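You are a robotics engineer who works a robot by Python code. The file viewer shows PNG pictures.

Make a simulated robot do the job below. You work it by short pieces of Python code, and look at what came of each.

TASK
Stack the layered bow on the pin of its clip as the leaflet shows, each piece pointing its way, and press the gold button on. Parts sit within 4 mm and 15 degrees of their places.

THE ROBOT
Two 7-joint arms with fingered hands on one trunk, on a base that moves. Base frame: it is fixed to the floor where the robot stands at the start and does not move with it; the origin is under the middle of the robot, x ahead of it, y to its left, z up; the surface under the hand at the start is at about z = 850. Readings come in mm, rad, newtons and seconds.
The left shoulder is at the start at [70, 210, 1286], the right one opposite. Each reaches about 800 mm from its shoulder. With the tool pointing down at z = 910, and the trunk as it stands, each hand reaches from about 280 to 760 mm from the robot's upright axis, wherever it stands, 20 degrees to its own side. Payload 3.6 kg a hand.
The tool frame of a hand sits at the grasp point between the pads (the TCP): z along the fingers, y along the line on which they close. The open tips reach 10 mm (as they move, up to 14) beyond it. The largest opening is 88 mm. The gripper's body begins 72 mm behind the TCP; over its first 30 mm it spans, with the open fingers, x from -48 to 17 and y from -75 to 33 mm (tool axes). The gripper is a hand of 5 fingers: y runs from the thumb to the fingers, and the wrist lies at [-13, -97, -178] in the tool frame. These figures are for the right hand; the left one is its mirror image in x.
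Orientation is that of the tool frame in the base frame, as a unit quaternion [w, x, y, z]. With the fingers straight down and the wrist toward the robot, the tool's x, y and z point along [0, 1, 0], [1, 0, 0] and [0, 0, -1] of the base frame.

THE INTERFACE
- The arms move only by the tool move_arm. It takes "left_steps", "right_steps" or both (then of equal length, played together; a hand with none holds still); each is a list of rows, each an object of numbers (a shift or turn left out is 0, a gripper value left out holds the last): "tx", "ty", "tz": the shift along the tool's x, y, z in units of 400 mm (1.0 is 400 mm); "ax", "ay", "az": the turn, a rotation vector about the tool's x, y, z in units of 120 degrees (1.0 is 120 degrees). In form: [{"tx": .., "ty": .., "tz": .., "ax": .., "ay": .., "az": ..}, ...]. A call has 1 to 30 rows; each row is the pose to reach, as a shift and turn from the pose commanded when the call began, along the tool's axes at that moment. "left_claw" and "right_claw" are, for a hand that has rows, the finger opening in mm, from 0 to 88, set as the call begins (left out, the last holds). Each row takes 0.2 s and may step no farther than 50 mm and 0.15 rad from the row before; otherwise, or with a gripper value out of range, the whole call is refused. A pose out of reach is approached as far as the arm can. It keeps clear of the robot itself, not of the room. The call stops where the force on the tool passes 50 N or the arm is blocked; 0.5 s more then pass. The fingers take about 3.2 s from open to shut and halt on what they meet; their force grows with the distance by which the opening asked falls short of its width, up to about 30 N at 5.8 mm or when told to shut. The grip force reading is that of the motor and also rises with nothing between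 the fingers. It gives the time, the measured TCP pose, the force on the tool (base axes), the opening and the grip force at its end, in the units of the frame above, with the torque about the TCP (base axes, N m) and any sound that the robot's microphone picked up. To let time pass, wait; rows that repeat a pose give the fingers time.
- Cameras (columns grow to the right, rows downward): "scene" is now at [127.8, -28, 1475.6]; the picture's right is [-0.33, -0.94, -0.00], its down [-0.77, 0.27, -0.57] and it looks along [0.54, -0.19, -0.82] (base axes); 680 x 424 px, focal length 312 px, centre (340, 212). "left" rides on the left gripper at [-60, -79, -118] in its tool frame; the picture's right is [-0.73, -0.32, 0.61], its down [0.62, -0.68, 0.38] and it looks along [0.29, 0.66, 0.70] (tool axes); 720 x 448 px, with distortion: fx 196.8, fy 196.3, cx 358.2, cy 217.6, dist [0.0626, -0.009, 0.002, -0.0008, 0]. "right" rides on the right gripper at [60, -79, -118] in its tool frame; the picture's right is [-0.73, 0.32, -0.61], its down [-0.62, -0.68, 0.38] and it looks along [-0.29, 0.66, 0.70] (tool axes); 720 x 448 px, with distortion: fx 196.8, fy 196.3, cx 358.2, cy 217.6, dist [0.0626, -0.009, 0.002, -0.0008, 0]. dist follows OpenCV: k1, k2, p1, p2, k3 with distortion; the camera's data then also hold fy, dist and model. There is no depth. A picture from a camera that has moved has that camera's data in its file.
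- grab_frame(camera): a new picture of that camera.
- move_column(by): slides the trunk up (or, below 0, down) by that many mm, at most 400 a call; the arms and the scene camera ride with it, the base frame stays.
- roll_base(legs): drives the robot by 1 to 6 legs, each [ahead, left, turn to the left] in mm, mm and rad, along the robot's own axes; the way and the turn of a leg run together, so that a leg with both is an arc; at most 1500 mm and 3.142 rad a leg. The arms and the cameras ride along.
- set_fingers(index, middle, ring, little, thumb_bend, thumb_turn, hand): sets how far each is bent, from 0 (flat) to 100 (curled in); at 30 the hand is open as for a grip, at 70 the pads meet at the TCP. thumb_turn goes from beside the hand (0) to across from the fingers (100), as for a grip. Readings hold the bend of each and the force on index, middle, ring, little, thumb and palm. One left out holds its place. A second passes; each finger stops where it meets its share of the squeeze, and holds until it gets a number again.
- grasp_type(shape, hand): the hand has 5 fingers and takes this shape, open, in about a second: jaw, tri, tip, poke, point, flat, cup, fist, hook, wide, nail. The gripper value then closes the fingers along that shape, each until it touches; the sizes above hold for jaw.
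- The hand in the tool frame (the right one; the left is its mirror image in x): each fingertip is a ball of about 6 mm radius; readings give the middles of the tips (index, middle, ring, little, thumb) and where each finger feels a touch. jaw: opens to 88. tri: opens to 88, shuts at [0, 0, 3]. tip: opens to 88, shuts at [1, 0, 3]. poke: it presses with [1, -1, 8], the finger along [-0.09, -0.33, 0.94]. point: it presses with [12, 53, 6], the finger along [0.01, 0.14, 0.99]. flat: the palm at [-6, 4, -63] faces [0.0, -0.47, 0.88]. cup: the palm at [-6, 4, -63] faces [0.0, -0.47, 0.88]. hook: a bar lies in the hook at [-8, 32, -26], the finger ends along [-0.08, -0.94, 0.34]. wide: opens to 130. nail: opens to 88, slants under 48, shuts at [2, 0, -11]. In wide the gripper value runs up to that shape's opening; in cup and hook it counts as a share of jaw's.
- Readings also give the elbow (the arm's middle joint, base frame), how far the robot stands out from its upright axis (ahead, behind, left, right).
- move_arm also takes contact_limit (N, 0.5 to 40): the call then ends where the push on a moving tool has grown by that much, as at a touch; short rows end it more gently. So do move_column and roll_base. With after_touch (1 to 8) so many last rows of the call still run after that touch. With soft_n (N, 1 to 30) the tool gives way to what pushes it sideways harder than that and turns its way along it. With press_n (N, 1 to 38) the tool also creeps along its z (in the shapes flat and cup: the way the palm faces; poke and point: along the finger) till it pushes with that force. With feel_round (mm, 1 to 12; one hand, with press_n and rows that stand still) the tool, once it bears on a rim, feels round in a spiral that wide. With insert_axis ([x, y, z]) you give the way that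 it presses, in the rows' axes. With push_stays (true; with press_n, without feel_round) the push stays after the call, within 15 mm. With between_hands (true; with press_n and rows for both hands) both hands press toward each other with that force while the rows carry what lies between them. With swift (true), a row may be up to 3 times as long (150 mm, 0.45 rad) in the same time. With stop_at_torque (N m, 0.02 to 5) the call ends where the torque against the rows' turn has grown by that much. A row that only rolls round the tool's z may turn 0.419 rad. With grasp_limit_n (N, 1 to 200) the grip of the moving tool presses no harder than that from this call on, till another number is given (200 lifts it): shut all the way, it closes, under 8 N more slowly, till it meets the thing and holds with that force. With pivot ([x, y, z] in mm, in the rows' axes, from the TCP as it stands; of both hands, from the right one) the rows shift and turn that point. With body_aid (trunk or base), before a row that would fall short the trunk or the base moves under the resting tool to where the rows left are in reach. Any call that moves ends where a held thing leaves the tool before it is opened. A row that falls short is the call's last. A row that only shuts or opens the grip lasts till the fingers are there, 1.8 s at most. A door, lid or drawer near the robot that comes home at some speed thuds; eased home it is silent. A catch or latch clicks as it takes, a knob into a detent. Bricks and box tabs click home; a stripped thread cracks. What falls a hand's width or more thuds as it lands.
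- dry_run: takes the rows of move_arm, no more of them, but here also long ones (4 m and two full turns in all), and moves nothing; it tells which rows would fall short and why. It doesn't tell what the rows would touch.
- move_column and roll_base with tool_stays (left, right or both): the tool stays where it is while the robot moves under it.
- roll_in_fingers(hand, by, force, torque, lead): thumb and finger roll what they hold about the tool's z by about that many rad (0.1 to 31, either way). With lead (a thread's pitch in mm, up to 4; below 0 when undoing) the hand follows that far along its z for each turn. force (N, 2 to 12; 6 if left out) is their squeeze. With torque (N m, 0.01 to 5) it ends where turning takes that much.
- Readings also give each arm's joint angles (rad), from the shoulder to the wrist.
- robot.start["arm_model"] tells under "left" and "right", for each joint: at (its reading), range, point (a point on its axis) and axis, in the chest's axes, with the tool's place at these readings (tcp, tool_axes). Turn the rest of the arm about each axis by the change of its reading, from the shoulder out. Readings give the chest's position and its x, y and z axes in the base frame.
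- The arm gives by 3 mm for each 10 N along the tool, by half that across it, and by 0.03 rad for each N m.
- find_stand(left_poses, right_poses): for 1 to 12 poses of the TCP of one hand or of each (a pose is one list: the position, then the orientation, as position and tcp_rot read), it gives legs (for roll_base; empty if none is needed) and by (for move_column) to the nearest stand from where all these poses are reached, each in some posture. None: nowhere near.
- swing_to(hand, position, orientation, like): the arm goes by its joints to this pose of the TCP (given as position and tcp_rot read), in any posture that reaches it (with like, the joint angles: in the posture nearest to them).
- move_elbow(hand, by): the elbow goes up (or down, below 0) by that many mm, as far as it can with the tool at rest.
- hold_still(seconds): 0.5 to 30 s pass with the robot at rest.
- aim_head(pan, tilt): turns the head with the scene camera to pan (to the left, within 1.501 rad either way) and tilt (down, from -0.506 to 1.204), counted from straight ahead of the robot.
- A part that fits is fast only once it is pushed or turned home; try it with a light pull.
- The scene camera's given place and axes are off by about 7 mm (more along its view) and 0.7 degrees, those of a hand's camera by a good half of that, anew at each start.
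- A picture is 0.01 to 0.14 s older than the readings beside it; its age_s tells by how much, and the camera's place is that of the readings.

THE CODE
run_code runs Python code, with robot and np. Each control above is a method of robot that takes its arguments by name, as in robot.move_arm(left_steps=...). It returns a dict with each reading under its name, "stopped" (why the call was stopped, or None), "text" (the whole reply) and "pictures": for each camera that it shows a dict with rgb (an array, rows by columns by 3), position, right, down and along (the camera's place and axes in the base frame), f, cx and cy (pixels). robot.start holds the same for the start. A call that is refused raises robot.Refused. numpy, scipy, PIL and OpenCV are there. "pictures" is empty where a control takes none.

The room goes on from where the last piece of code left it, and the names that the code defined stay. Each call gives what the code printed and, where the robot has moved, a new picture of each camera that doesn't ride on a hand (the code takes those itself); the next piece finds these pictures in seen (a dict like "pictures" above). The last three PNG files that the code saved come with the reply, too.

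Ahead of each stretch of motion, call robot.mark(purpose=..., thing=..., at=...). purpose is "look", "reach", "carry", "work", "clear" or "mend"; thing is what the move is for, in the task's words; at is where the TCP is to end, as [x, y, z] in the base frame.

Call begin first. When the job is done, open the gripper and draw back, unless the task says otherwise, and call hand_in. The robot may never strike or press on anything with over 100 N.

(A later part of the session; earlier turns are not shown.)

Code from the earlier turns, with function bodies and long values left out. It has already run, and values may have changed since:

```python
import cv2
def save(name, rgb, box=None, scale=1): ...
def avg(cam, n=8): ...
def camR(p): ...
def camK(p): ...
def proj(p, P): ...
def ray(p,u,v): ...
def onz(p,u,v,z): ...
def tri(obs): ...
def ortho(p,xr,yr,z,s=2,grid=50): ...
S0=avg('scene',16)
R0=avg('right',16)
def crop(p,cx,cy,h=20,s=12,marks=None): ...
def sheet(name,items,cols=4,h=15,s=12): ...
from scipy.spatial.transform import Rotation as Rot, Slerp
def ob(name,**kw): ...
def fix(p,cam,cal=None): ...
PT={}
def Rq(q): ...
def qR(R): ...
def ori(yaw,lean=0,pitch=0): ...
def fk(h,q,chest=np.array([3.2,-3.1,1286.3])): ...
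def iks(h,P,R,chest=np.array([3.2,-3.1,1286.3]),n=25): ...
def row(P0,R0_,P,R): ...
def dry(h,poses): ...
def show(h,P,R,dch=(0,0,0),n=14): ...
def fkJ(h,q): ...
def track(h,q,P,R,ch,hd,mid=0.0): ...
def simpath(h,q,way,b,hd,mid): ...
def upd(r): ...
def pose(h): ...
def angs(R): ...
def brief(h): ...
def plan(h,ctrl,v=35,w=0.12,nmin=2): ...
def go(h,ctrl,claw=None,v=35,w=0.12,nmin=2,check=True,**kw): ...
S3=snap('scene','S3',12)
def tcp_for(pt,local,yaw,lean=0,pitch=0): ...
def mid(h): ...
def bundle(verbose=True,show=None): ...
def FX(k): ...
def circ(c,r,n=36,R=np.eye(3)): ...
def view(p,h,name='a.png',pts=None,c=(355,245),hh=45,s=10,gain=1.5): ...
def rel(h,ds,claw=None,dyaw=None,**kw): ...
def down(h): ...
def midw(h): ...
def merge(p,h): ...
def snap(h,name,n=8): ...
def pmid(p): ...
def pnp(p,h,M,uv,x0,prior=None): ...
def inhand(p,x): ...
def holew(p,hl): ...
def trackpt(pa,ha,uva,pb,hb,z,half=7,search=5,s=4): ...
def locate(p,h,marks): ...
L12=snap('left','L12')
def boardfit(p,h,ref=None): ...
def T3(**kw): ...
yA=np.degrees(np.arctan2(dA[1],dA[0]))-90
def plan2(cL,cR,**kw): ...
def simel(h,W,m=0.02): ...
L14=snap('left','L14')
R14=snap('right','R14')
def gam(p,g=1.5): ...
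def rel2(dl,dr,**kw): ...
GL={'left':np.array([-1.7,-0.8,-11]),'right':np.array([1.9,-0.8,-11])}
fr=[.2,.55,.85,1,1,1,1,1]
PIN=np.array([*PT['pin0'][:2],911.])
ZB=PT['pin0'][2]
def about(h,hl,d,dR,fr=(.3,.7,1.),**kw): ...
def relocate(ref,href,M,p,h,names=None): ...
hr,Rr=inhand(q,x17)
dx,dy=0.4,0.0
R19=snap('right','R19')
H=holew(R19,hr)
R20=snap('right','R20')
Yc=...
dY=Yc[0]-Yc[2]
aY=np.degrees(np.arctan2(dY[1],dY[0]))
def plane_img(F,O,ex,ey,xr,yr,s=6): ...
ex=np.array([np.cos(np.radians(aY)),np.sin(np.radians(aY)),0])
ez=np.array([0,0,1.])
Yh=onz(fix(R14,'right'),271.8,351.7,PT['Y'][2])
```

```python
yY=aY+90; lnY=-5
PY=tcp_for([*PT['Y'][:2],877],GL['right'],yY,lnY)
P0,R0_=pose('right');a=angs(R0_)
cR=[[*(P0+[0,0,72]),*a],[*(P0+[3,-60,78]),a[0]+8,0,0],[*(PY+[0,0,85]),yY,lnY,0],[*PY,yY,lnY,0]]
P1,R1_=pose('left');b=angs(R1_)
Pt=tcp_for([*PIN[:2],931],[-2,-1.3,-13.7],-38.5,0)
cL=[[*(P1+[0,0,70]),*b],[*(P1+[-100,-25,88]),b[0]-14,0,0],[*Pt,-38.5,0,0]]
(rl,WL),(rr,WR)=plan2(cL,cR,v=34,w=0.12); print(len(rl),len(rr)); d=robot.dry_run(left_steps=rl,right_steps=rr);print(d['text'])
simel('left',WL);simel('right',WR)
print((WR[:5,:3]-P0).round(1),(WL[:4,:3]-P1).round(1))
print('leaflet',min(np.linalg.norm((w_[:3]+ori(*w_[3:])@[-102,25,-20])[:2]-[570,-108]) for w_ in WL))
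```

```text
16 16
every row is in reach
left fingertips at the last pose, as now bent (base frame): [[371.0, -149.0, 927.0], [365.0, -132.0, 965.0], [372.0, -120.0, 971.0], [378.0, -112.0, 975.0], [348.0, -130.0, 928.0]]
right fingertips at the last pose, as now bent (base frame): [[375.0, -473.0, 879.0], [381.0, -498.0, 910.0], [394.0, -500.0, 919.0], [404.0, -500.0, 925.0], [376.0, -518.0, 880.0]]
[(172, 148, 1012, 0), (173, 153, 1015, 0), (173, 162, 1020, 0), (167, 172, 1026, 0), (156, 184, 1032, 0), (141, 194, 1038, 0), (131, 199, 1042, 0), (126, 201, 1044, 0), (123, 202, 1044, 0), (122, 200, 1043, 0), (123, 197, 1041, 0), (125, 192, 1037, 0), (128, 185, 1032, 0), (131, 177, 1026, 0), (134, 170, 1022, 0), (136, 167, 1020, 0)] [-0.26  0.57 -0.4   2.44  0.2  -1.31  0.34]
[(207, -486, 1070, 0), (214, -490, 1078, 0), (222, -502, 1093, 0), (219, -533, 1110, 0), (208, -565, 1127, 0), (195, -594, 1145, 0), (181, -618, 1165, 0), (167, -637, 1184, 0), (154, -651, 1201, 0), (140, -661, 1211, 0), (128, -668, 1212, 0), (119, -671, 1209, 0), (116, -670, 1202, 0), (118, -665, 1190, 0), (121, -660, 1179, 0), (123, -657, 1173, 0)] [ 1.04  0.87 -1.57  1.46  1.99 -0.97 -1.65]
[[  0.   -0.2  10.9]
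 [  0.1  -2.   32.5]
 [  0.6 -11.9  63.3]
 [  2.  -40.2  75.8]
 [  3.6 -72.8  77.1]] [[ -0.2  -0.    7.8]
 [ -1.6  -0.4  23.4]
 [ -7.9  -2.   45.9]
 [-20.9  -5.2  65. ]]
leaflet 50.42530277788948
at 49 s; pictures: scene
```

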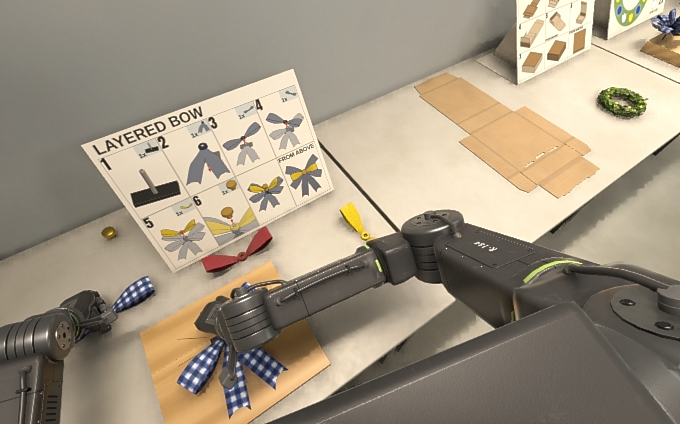

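```python
robot.mark(purpose='carry',thing='second checked loop',at=Pt.round().tolist())
r=upd(robot.move_arm(left_steps=rl,right_steps=rr)); brief('left');brief('right')
L21=snap('left','L21');R21=snap('right','R21');S21=snap('scene','S21')
save('a.png',np.hstack([view(L21,'left',None,pts=[PIN,PT['pin0']],c=(368,255),hh=40,s=9),view(R21,'right',None,pts=[PT['Y']],c=(355,250),hh=36,s=10)]))
save('b.png',L21['rgb'],None,2)
save('c.png',R21['rgb'],None,2)
```

```text
t=53.5 stop=None P=[ 361.8 -139.6  915.4] ang=[-38.6  -0.1   0.3] F=[0.0, 0.3, 0.7] w=16.6 g=5.8 ff=[5.0, 0.0, 0.0, 0.0, 5.0, 0.0]
  tips=[-1.9, 14.0, -9.3],[-1.1, -15.9, -12.5] elbow=[120.9, 151.5, 1009.8] q=[-0.298, 0.497, -0.342, 2.445, 0.201, -1.326, 0.258] chest=[3.4, -177.9, 1282.5]
t=53.5 stop=None P=[ 378.7 -494.2  868.8] ang=[91.7 -4.8 -0. ] F=[-0.4, 0.9, 0.1] w=32.3 g=0.0 ff=[0.0, 0.1, 0.0, 0.1, 0.1, 0.1]
  tips=[0.8, 21.7, -11.2],[1.7, -22.6, -11.4] elbow=[122.8, -658.3, 1170.2] q=[1.044, 0.876, -1.557, 1.487, 1.965, -0.97, -1.616] chest=[3.4, -177.9, 1282.5]
at 54 s; pictures: scene, a.png, b.png, c.png
```

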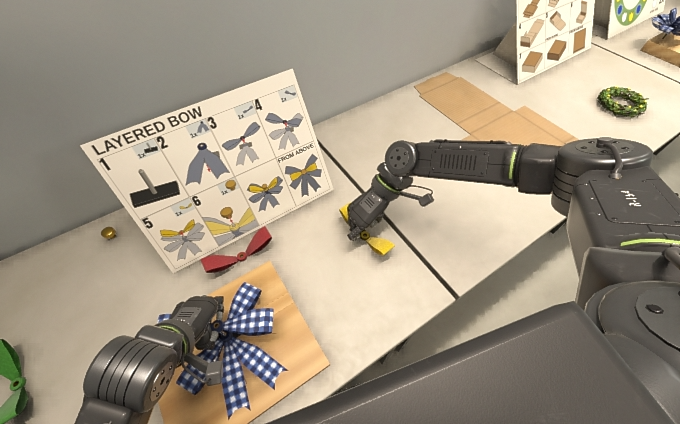

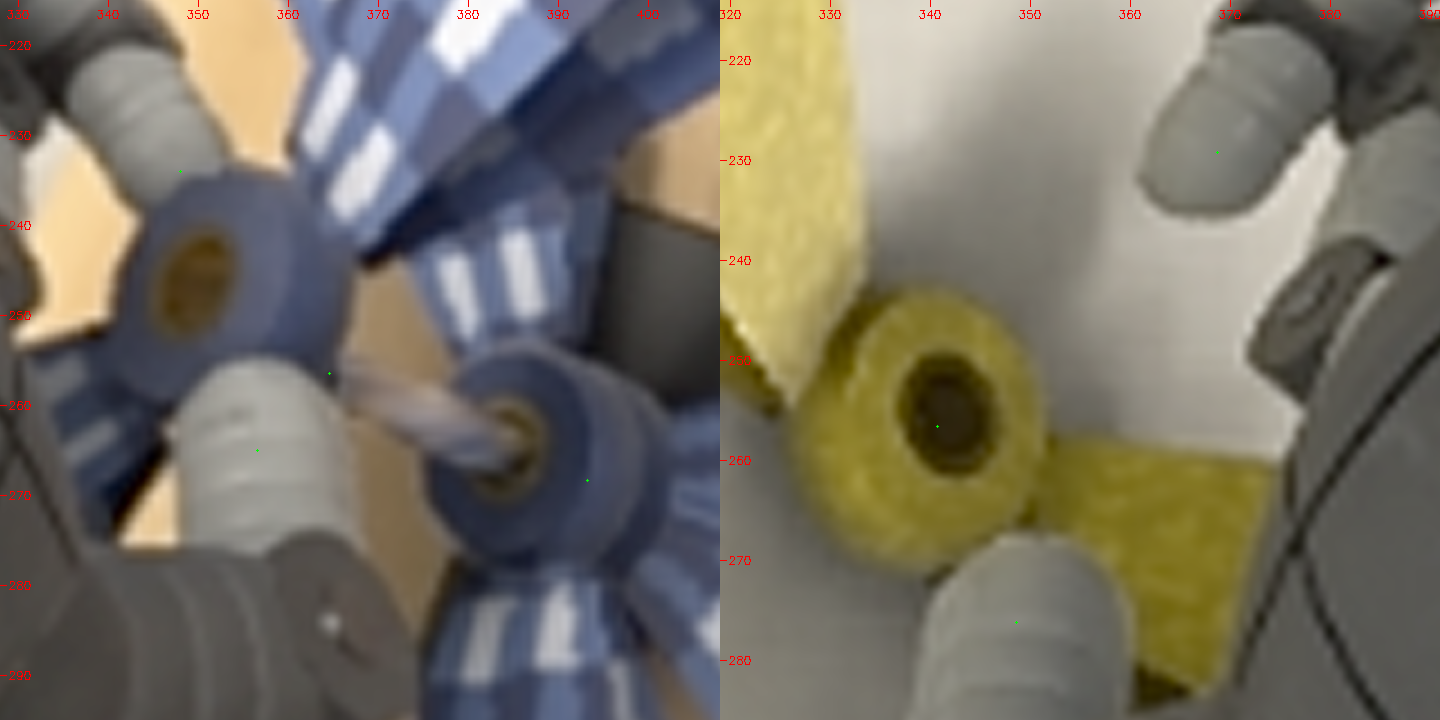

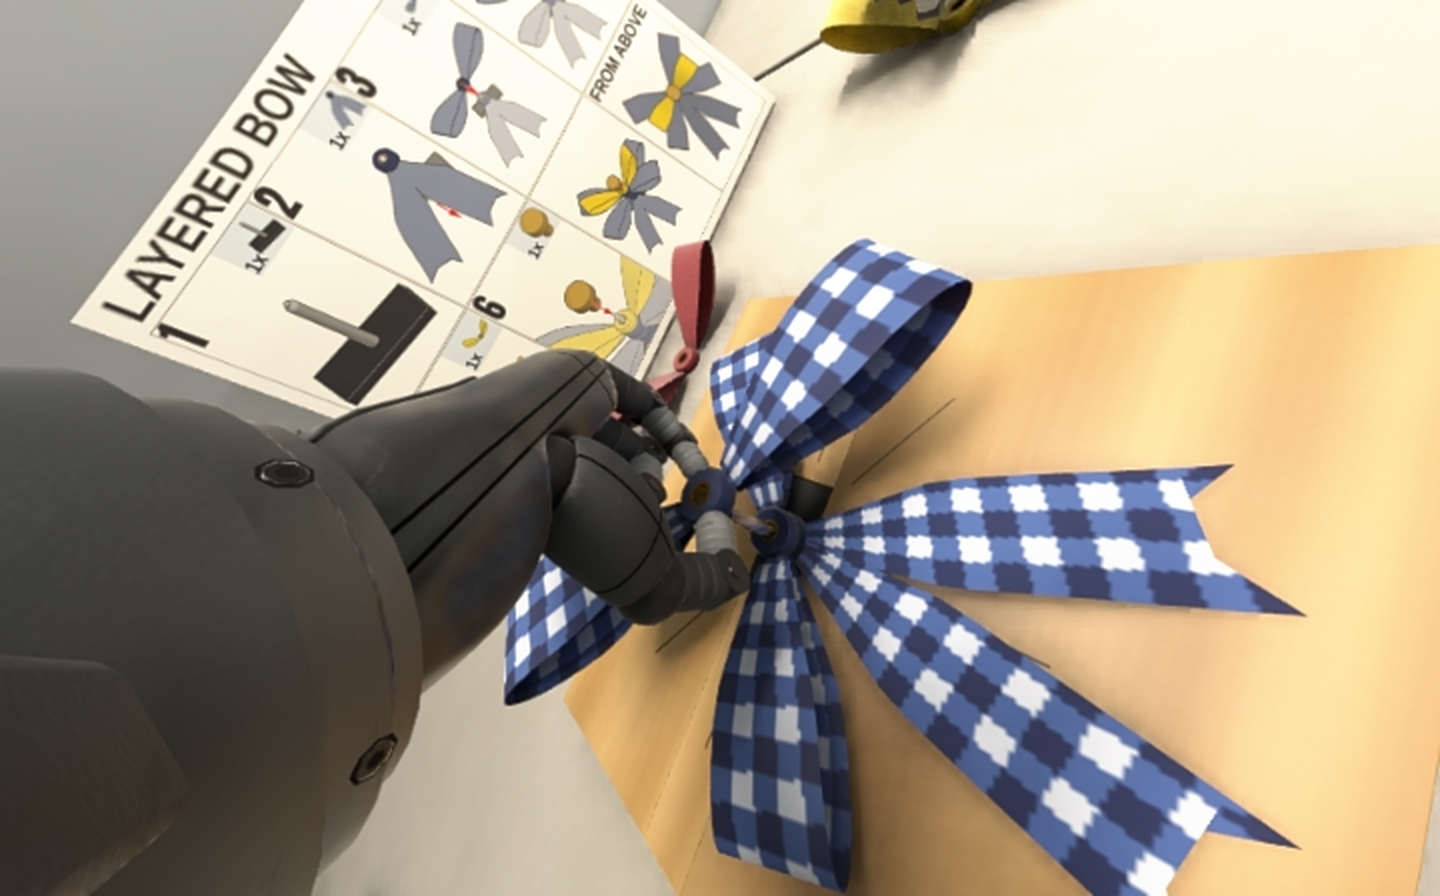

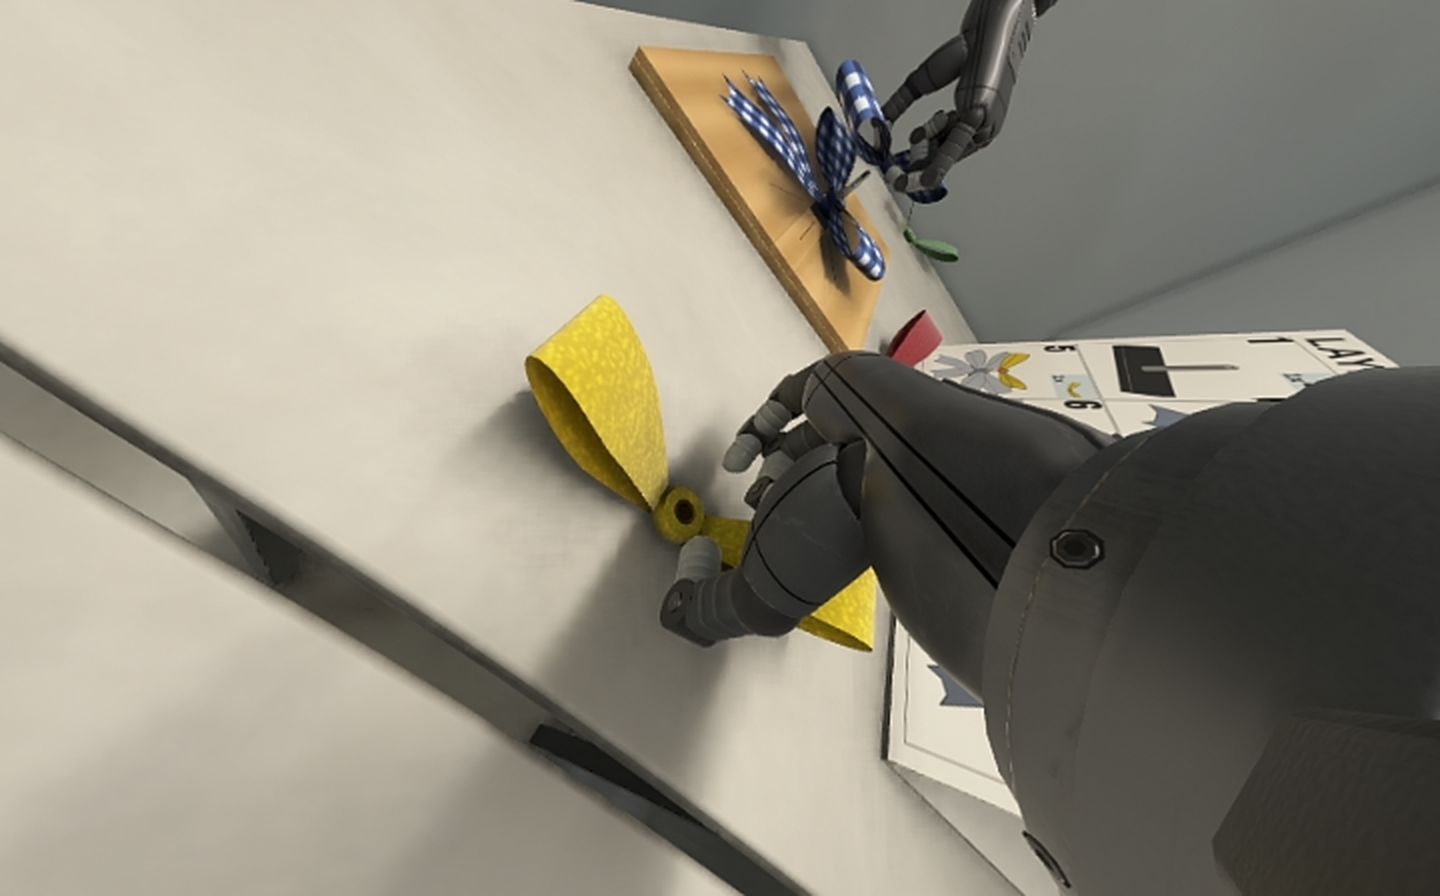

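```python
G=gam(L21);G14=gam(L14)
sheet('a.png',[(G,350,247),(G,485,141),(G,431,120),(G,253,351),(L21,478,199),(L21,328,325),(L21,375,149),(L21,282,349),(G,416,244),(G14,501,174),(G14,451,142),(G14,277,338)])
sheet('b.png',[(R21,263,179),(R21,302,148),(R21,435,324),(gam(R21),438,85)])
```

```text
at 54 s; pictures: a.png, b.png
```

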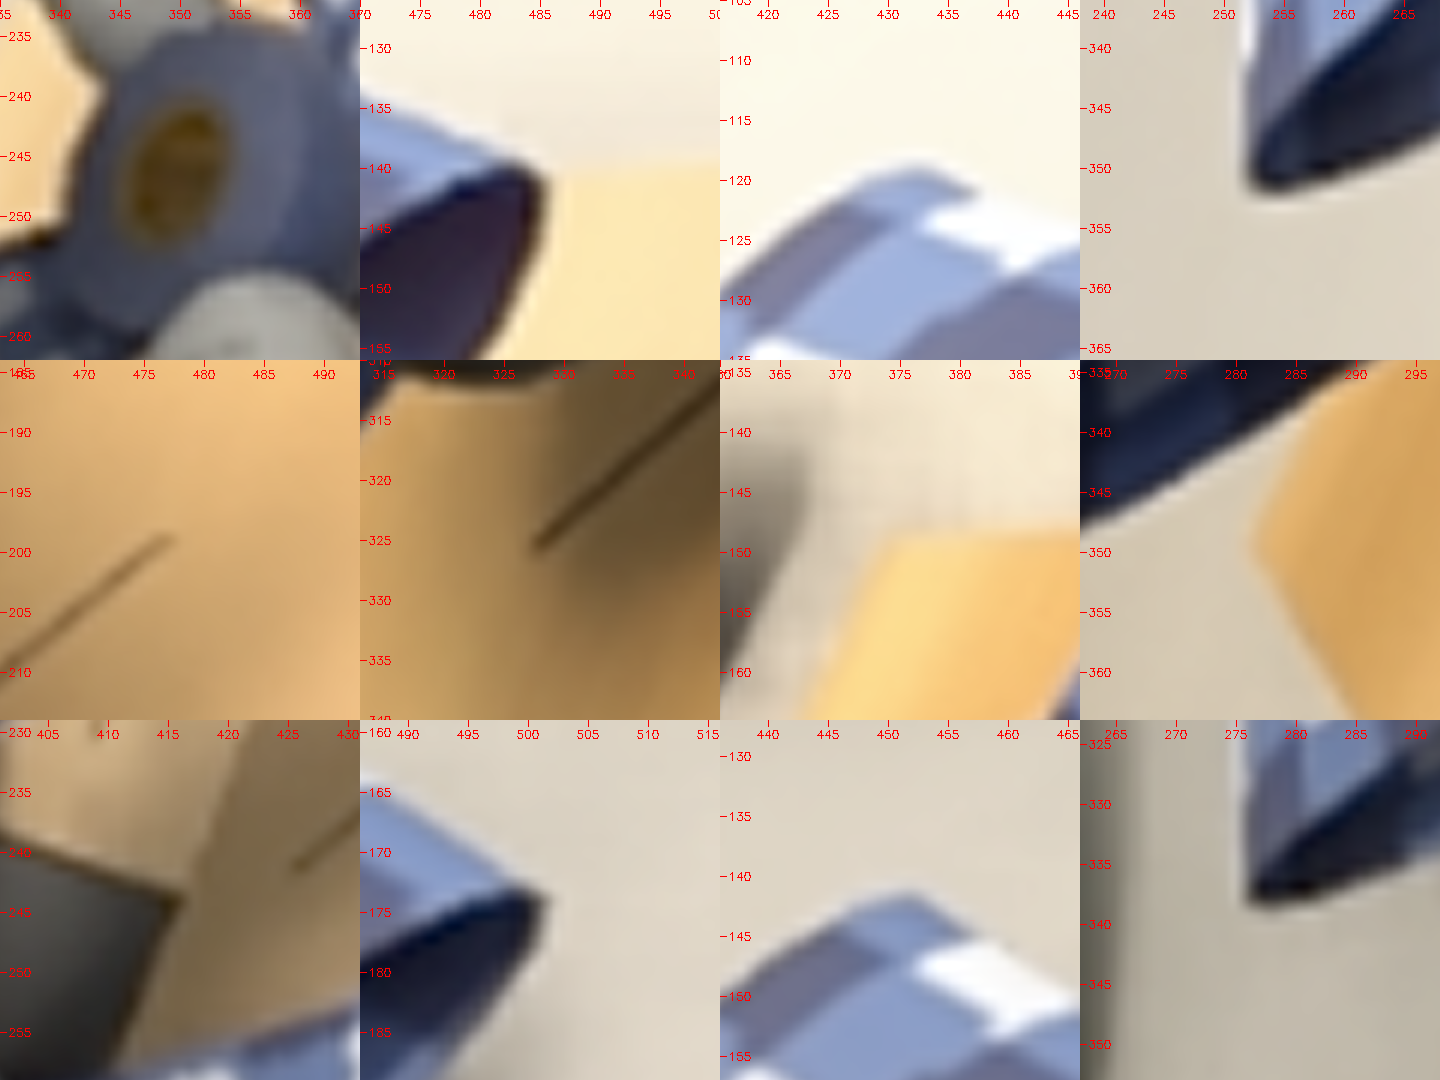

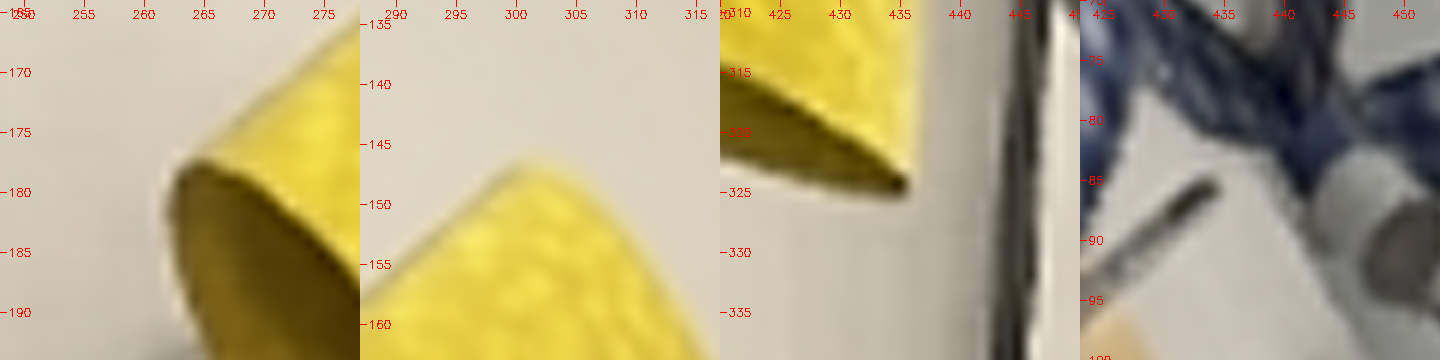

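```python
M21=dict(f1=(477.4,198.7),e2=(327.3,325.8),bFR=(374.3,148.7),bFL=(281,349.6),cNR=(416.6,243.9))
F=FX('L14');za=PT['A'][2]
c=np.array([onz(F,501.4,173.8,za+11.5),onz(F,452,141.3,za+11.5),onz(F,276,338.3,za+11.5)])-PT['A']
Rz=Rot.from_euler('z',yA-90,degrees=True).as_matrix(); MA=np.vstack([[0,0,0],c@Rz]); print(MA.round(1))
q=locate(L21,'left',M21)
x21=pnp(q,'left',MA,np.array([(349.6,246.5),(485,140.2),(432.6,118.8),(252.4,351.6)]),np.r_[pmid(q),-123,0,0])
print('offset',PIN[:2]-x21[:2], 'mid',pmid(q))
hl,Rl=inhand(q,x21);print(hl,hr)
view(q,'left',pts=[np.r_[PIN[:2],z] for z in (910,900,890,880)],c=(368,255),hh=30,s=14);
```

```text
[[  0.    0.    0. ]
 [ 99.1 -20.1  11.5]
 [ 99.   21.3  11.5]
 [-99.9 -19.2  11.5]]
shift [ 0.  -0.9  0.5] [ 0.02 -0.03  0.1 ] res [ 0.3  0.1  0.3 -0.1 -0.3  0.2 -0.2  0.1 -0.3 -0.3]
pose [ 3.600e+02 -1.423e+02  9.301e+02 -1.237e+02  2.000e-01 -2.300e+00] res [ 0.   0.   0.1 -0.  -0.2  0.  -0.  -0.1]  hole-mid [-0.3 -0.5  3.3]
offset [-1.36002717  3.50097539] mid [ 360.35056549 -141.79460538  926.79100116]
[ -2.09754322  -0.87963379 -14.2272436 ] [  2.2974299   -1.44266538 -13.61425904]
at 54 s; pictures: a.png
```

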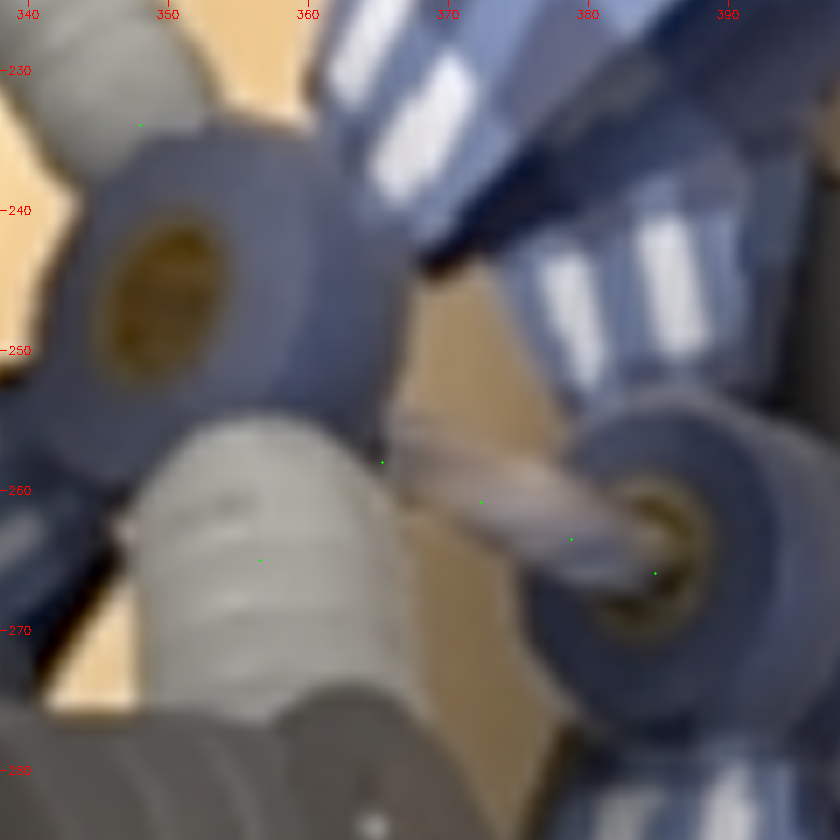

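```python
r=about('left',hl,[-1.4,3.2,-8],[0,0,0])
L22=snap('left','L22');q=relocate(L21,'left',M21,L22,'left');H=holew(q,hl);print(H,PIN[:2]-H[:2])
view(q,'left',pts=[np.r_[H[:2],z] for z in (H[2],910,900,890,880)],c=(368,255),hh=30,s=14);
```

```text
t=54.6 stop=None P=[ 360.2 -136.3  908.6] ang=[-38.6  -0.1   0.3] F=[-0.2, 0.4, -0.2] w=16.6 g=5.7 ff=[5.0, 0.0, 0.0, 0.0, 5.0, 0.0]
  tips=[-1.9, 14.0, -9.3],[-1.1, -15.9, -12.5] elbow=[112.6, 157.5, 1016.4] q=[-0.323, 0.508, -0.333, 2.435, 0.201, -1.29, 0.255] chest=[3.4, -177.8, 1282.5]
['f1', 'e2', 'cNR']
shift [ 1.  -0.7 -0.7] [-0.06  0.02 -0.  ] res [ 0.2  0.1  0.3  0.  -0.5 -0.2]
[ 358.90327468 -138.08458999  922.54879899] [-0.21564061 -0.7271268 ]
at 55 s; pictures: scene, a.png
```

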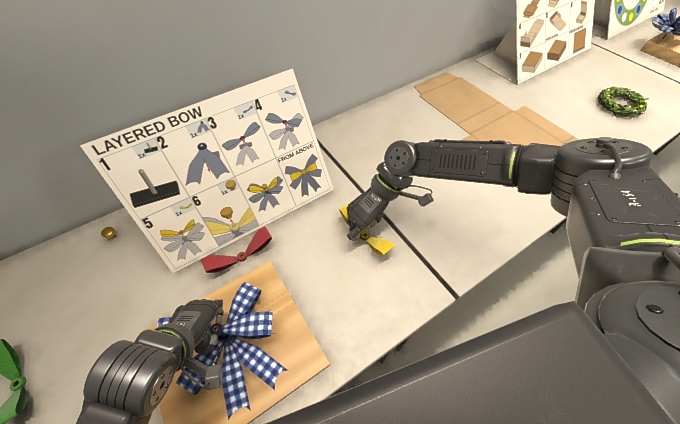

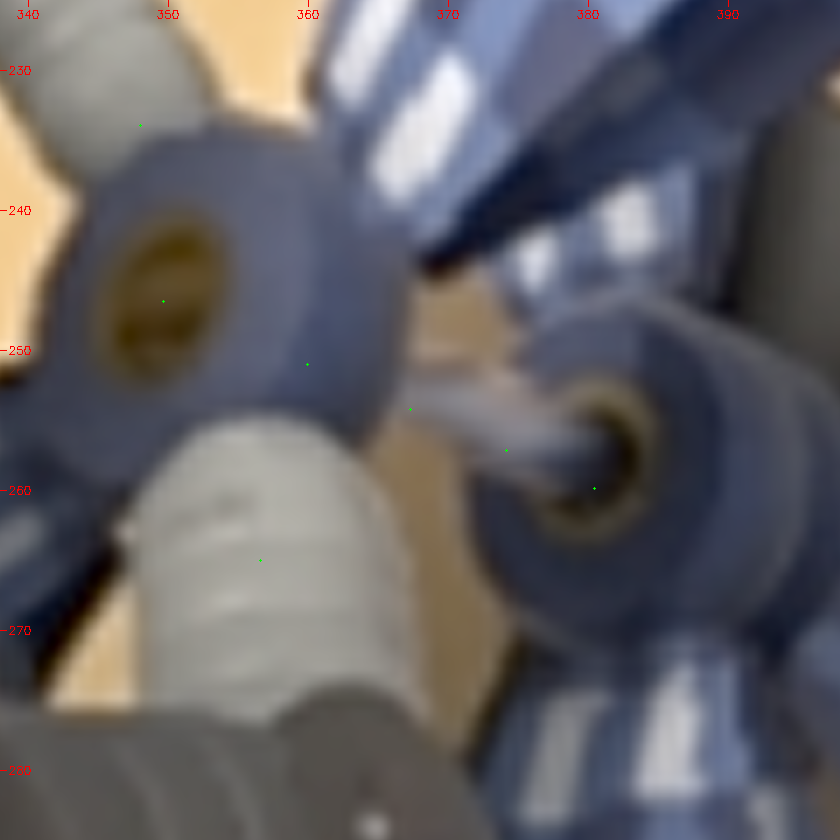

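```python
dx,dy=-0.3,-1.2
robot.mark(purpose='carry',thing='second checked loop',at=(pose('left')[0]+[dx,dy,-27.5]).round().tolist())
r=rel('left',[[dx,dy,-z] for z in (1,3,5,7,9.5,13,17,21,25,27.5)],contact_limit=2.0)
L23=snap('left','L23'); H=holew(L23,hl); print(H)
view(L23,'left',pts=[np.r_[H[:2],z] for z in (H[2],910,ZB)],c=(355,250),hh=36,s=12);
R23=snap('right','R23'); save('b.png',crop(gam(R23),425,95,40,11))
```

```text
t=57.1 stop=None P=[ 359.4 -138.   879.9] ang=[-38.6  -0.1   0.3] F=[-0.1, -0.4, 0.4] w=17.0 g=6.2 ff=[4.9, 0.0, 0.1, 0.1, 4.8, 0.1]
  tips=[-1.9, 14.0, -9.3],[-2.1, -16.8, -12.3] elbow=[108.5, 156.3, 1012.7] q=[-0.353, 0.499, -0.353, 2.354, 0.169, -1.189, 0.244] chest=[3.3, -177.8, 1282.5]
  >> ["left joints allow a turn about the tool's z of: [4.887, -0.873]"]
[ 357.72543516 -138.35779848  894.47683605]
at 57 s; pictures: scene, a.png, b.png
```

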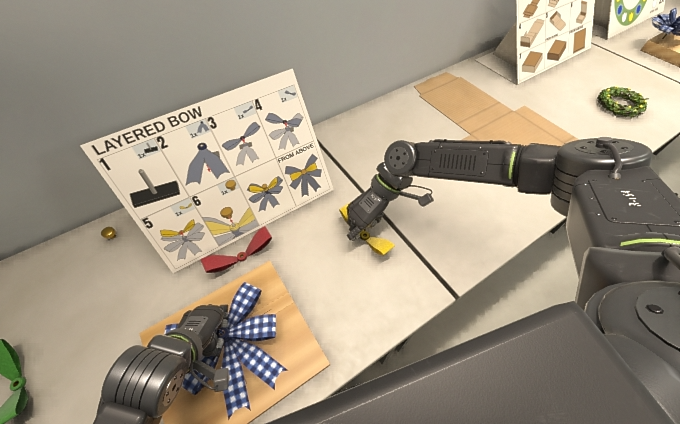

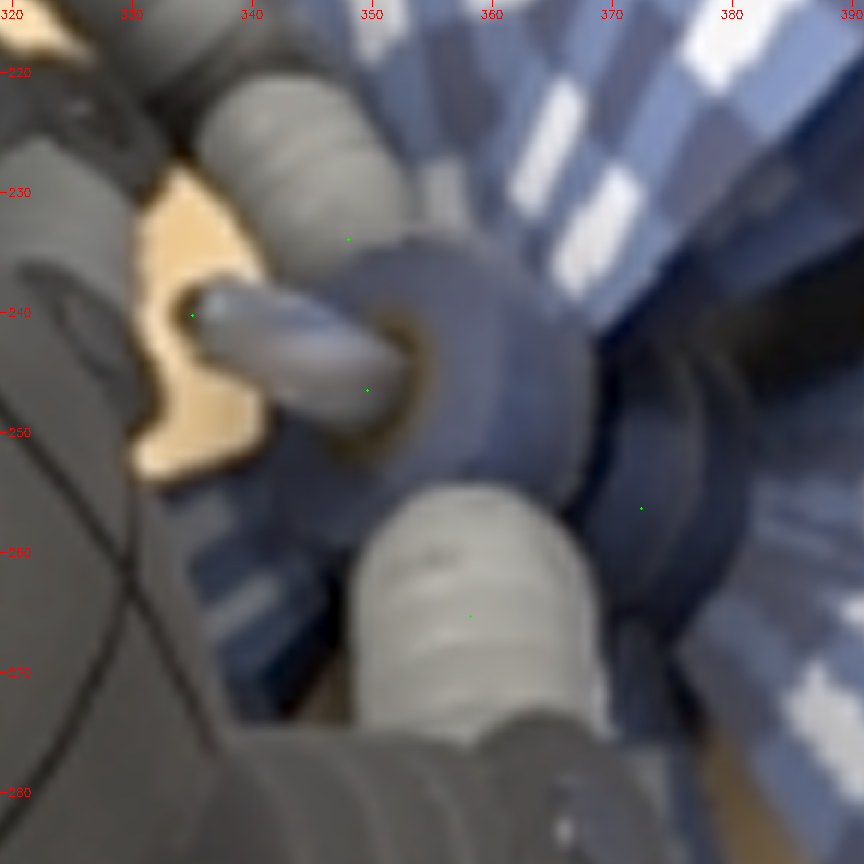

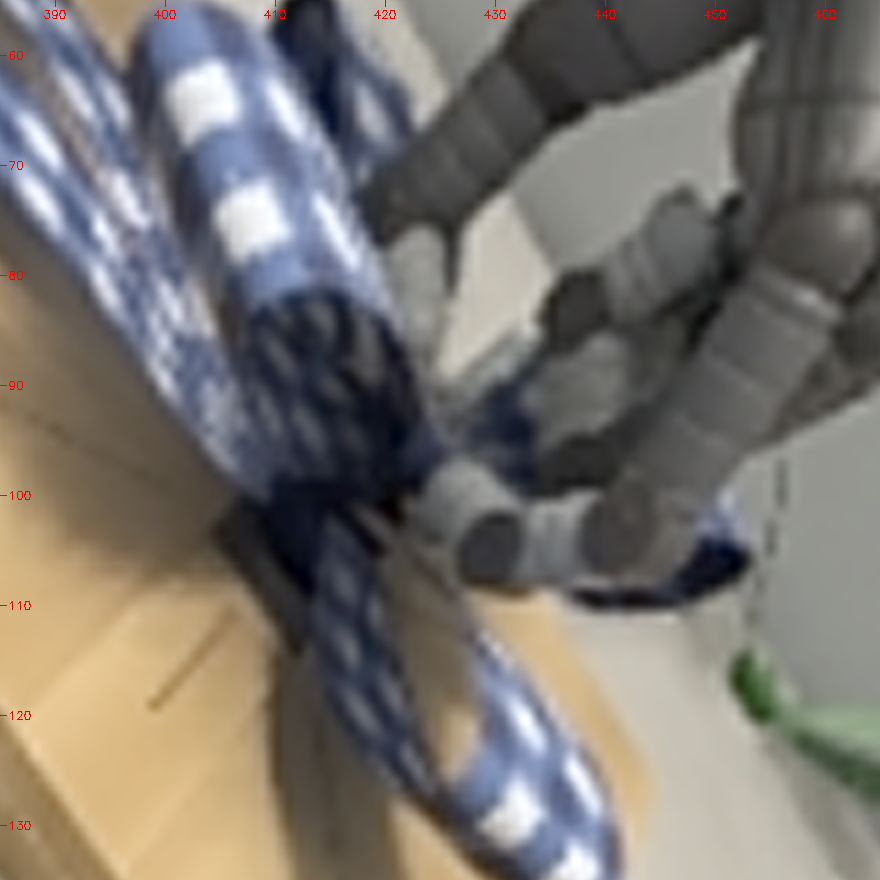

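```python
robot.mark(purpose='clear',thing='second checked loop',at=(pose('left')[0]+[0,0,2]).round().tolist())
r=rel('left',[[0,0,0],[0,0,0.7],[0,0,2]],claw=28)
L24=snap('left','L24')
HY=onz(fix(R21,'right'),341.8,255.3,859.3); dr=(HY-holew(R21,GL['right']))*[1,1,0]; print(HY,pmid(R21),dr)
F=fix(R21,'right')
c=np.array([onz(F,263.2,177.6,859.3+37),onz(F,300.3,146.6,859.3+37),onz(F,435.9,325,859.3+37)])-HY
MY=np.vstack([[0,0,0],c@Rot.from_euler('z',180+aY,degrees=True).as_matrix()]); print(MY.round(1))
dz=pmid(R21)[2]-856.8-6.5
robot.mark(purpose='reach',thing='yellow loop',at=(pose('right')[0]+dr-[0,0,dz+6.5]).round().tolist())
if np.linalg.norm(dr)<4:
    r=rel('right',[dr*min(1,2*f)-[0,0,dz*f] for f in fr],press_n=3,insert_axis=down('right'))
    R25=snap('right','R25');print(pmid(R25))
    save('a.png',np.hstack([view(L24,'left',None,pts=[np.r_[PIN[:2],z] for z in (888.5,910)],c=(355,250),hh=36,s=10),view(R25,'right',None,pts=[holew(R25,GL['right'])+[0,0,2.3]],c=(360,248),hh=36,s=10)]))
    save('b.png',np.vstack([L24['rgb'],R25['rgb']]),None,1.5)
```

```text
t=58.9 stop=None P=[ 360.2 -135.5  882.9] ang=[-38.6  -0.1   0.3] F=[0.7, 0.9, 0.2] w=27.4 g=0.0 ff=[0.0, 0.1, 0.0, 0.0, 0.0, 0.0]
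  tips=[-1.0, 20.9, -9.5],[-0.4, -21.3, -10.9] elbow=[107.4, 158.9, 1016.7] q=[-0.351, 0.503, -0.347, 2.361, 0.175, -1.196, 0.246] chest=[3.3, -177.8, 1282.5]
  >> ["left joints allow a turn about the tool's z of: [4.887, -0.873]"]
[ 375.11420355 -495.00228616  859.3       ] [ 376.21947498 -494.7162689   879.67225098] [-0.49348455  0.08207646 -0.        ]
[[  0.    0.    0. ]
 [ 76.   17.9  37. ]
 [ 75.9 -16.5  37. ]
 [-76.5  16.8  37. ]]
t=60.7 stop=None P=[ 378.  -492.4  844.9] ang=[91.7 -4.8 -0. ] F=[0.8, 1.1, 2.2] w=32.5 g=0.2 ff=[2.6, 0.0, 0.0, 0.1, 0.1, 0.0]
  tips=[0.8, 21.7, -11.2],[1.7, -22.6, -11.4] elbow=[126.5, -652.1, 1159.3] q=[0.997, 0.84, -1.55, 1.424, 1.965, -0.953, -1.662] chest=[3.1, -177.5, 1282.6]
  >> ["right joints allow a turn about the tool's z of: [0.698, -2.269]"]
[ 376.00965537 -493.78799808  856.83104978]
at 61 s; pictures: scene, a.png, b.png
```

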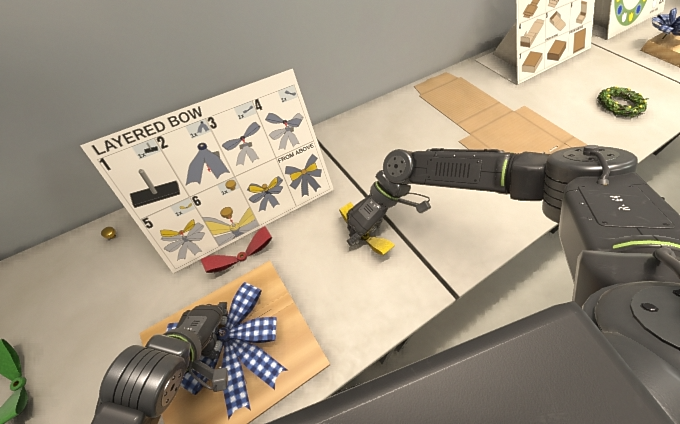

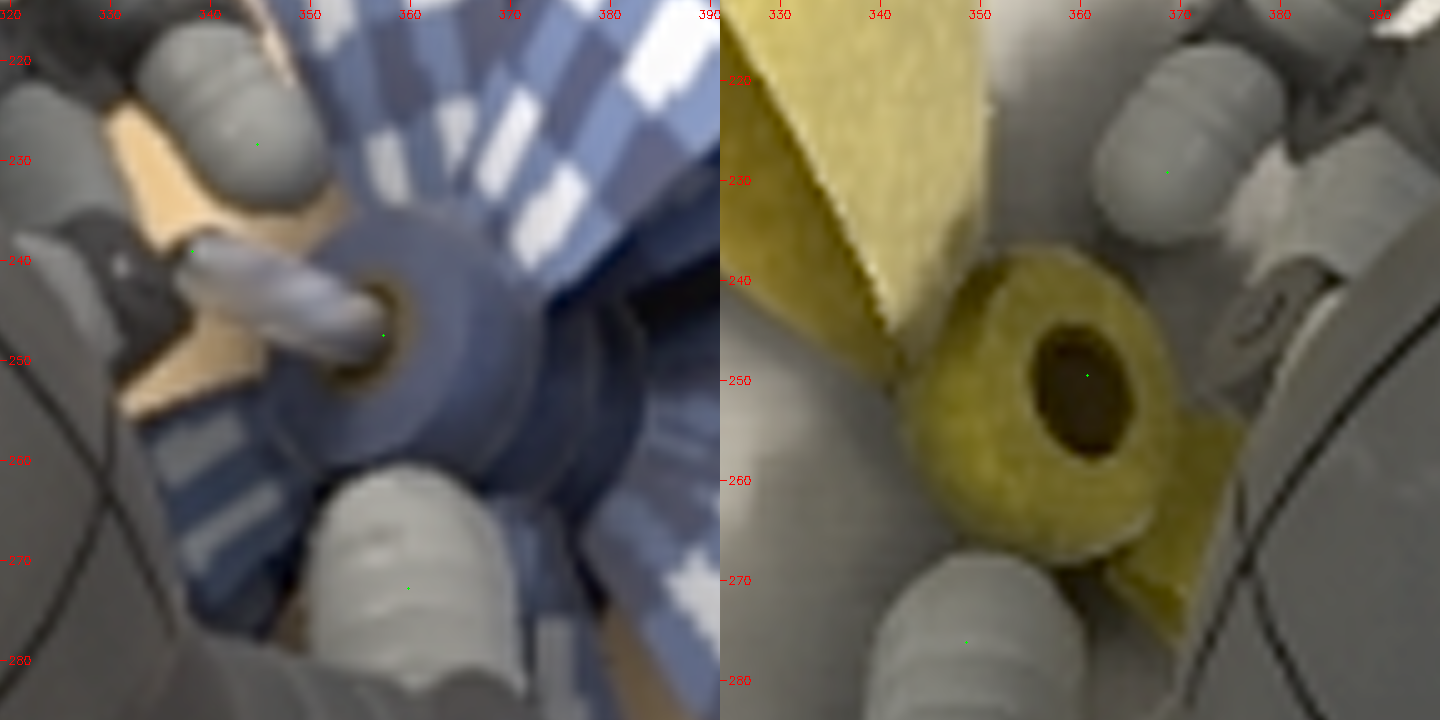

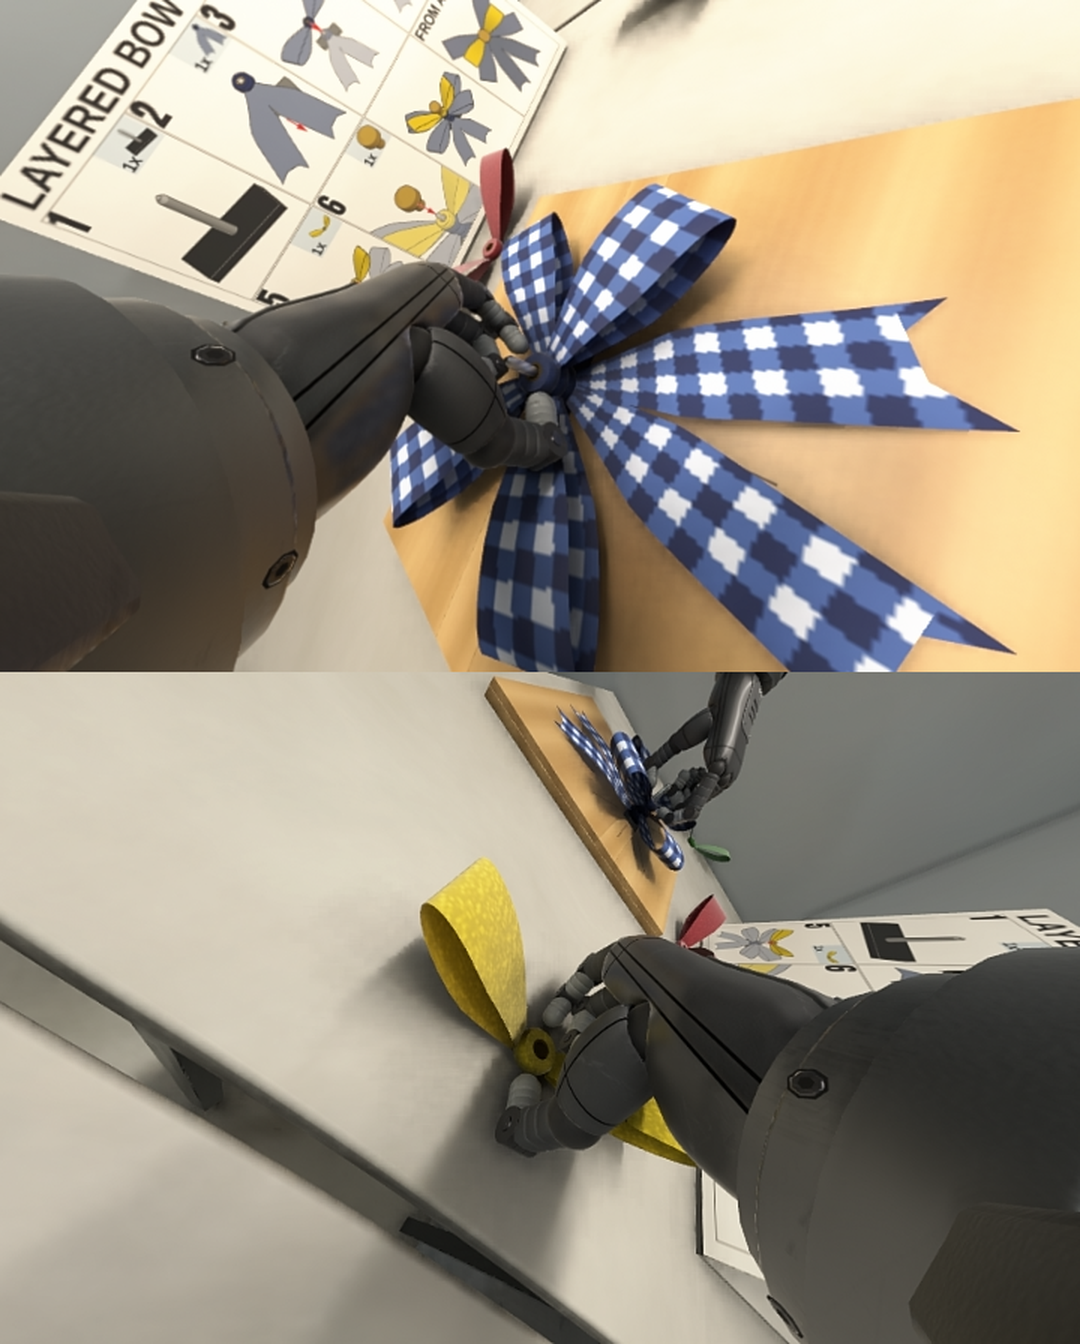

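```python
r=rel('right',[[0,0,0]]*4,claw=0,press_n=2.5,insert_axis=down('right'),grasp_limit_n=6)
R26=snap('right','R26');print(pmid(R26))
sheet('a.png',[(R26,360,250),(R26,286,154),(R26,327,123),(R26,462,328)],h=20,s=9)
BT=T3(S0=(264.2,166),L0=(510.5,63.5),L14=(340,111),R17=(419.5,138.5)); print(BT)
def btn(c,r1=12,r2=6,h=(0,11,18,21)):
    c=np.array(c);return np.vstack([circ(c+[0,0,h[0]],r2,16),circ(c+[0,0,h[1]],r1,28),circ(c+[0,0,h[2]],r1,28),[c+[0,0,h[3]]]])
def showbtn(c,keys=('L0','L2','L14','R17','S0','S3'),**kw):
    ims=[]
    for k in keys:
        F=FX(k);uv=proj(F,btn(c,**kw));hh=60 if k=='L2' else (24 if k=='L0' else 20 if k=='L14' else 12)
        m=uv.mean(0).round().astype(int);ims.append(crop(gam(F,1.3),m[0],m[1],hh,240//hh,uv))
    save('b.png',np.vstack([np.hstack(ims[:3]),np.hstack(ims[3:])]))
showbtn([BT[0],BT[1],851.5])
```

```text
t=62.7 stop=None P=[ 377.9 -492.3  844.8] ang=[91.7 -4.8 -0. ] F=[0.0, 0.3, 2.9] w=17.1 g=6.0 ff=[7.5, 0.0, 0.0, 0.1, 5.4, 0.0]
  tips=[3.1, 13.3, -12.1],[1.4, -16.1, -11.9] elbow=[126.5, -652.1, 1159.3] q=[0.997, 0.84, -1.55, 1.424, 1.963, -0.953, -1.66] chest=[3.1, -177.5, 1282.6]
  >> ["right joints allow a turn about the tool's z of: [0.698, -2.269]"]
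[ 374.88081263 -494.63511481  857.3279775 ]
[738.0285402  -17.19203771 872.67255111]
at 63 s; pictures: scene, a.png, b.png
```

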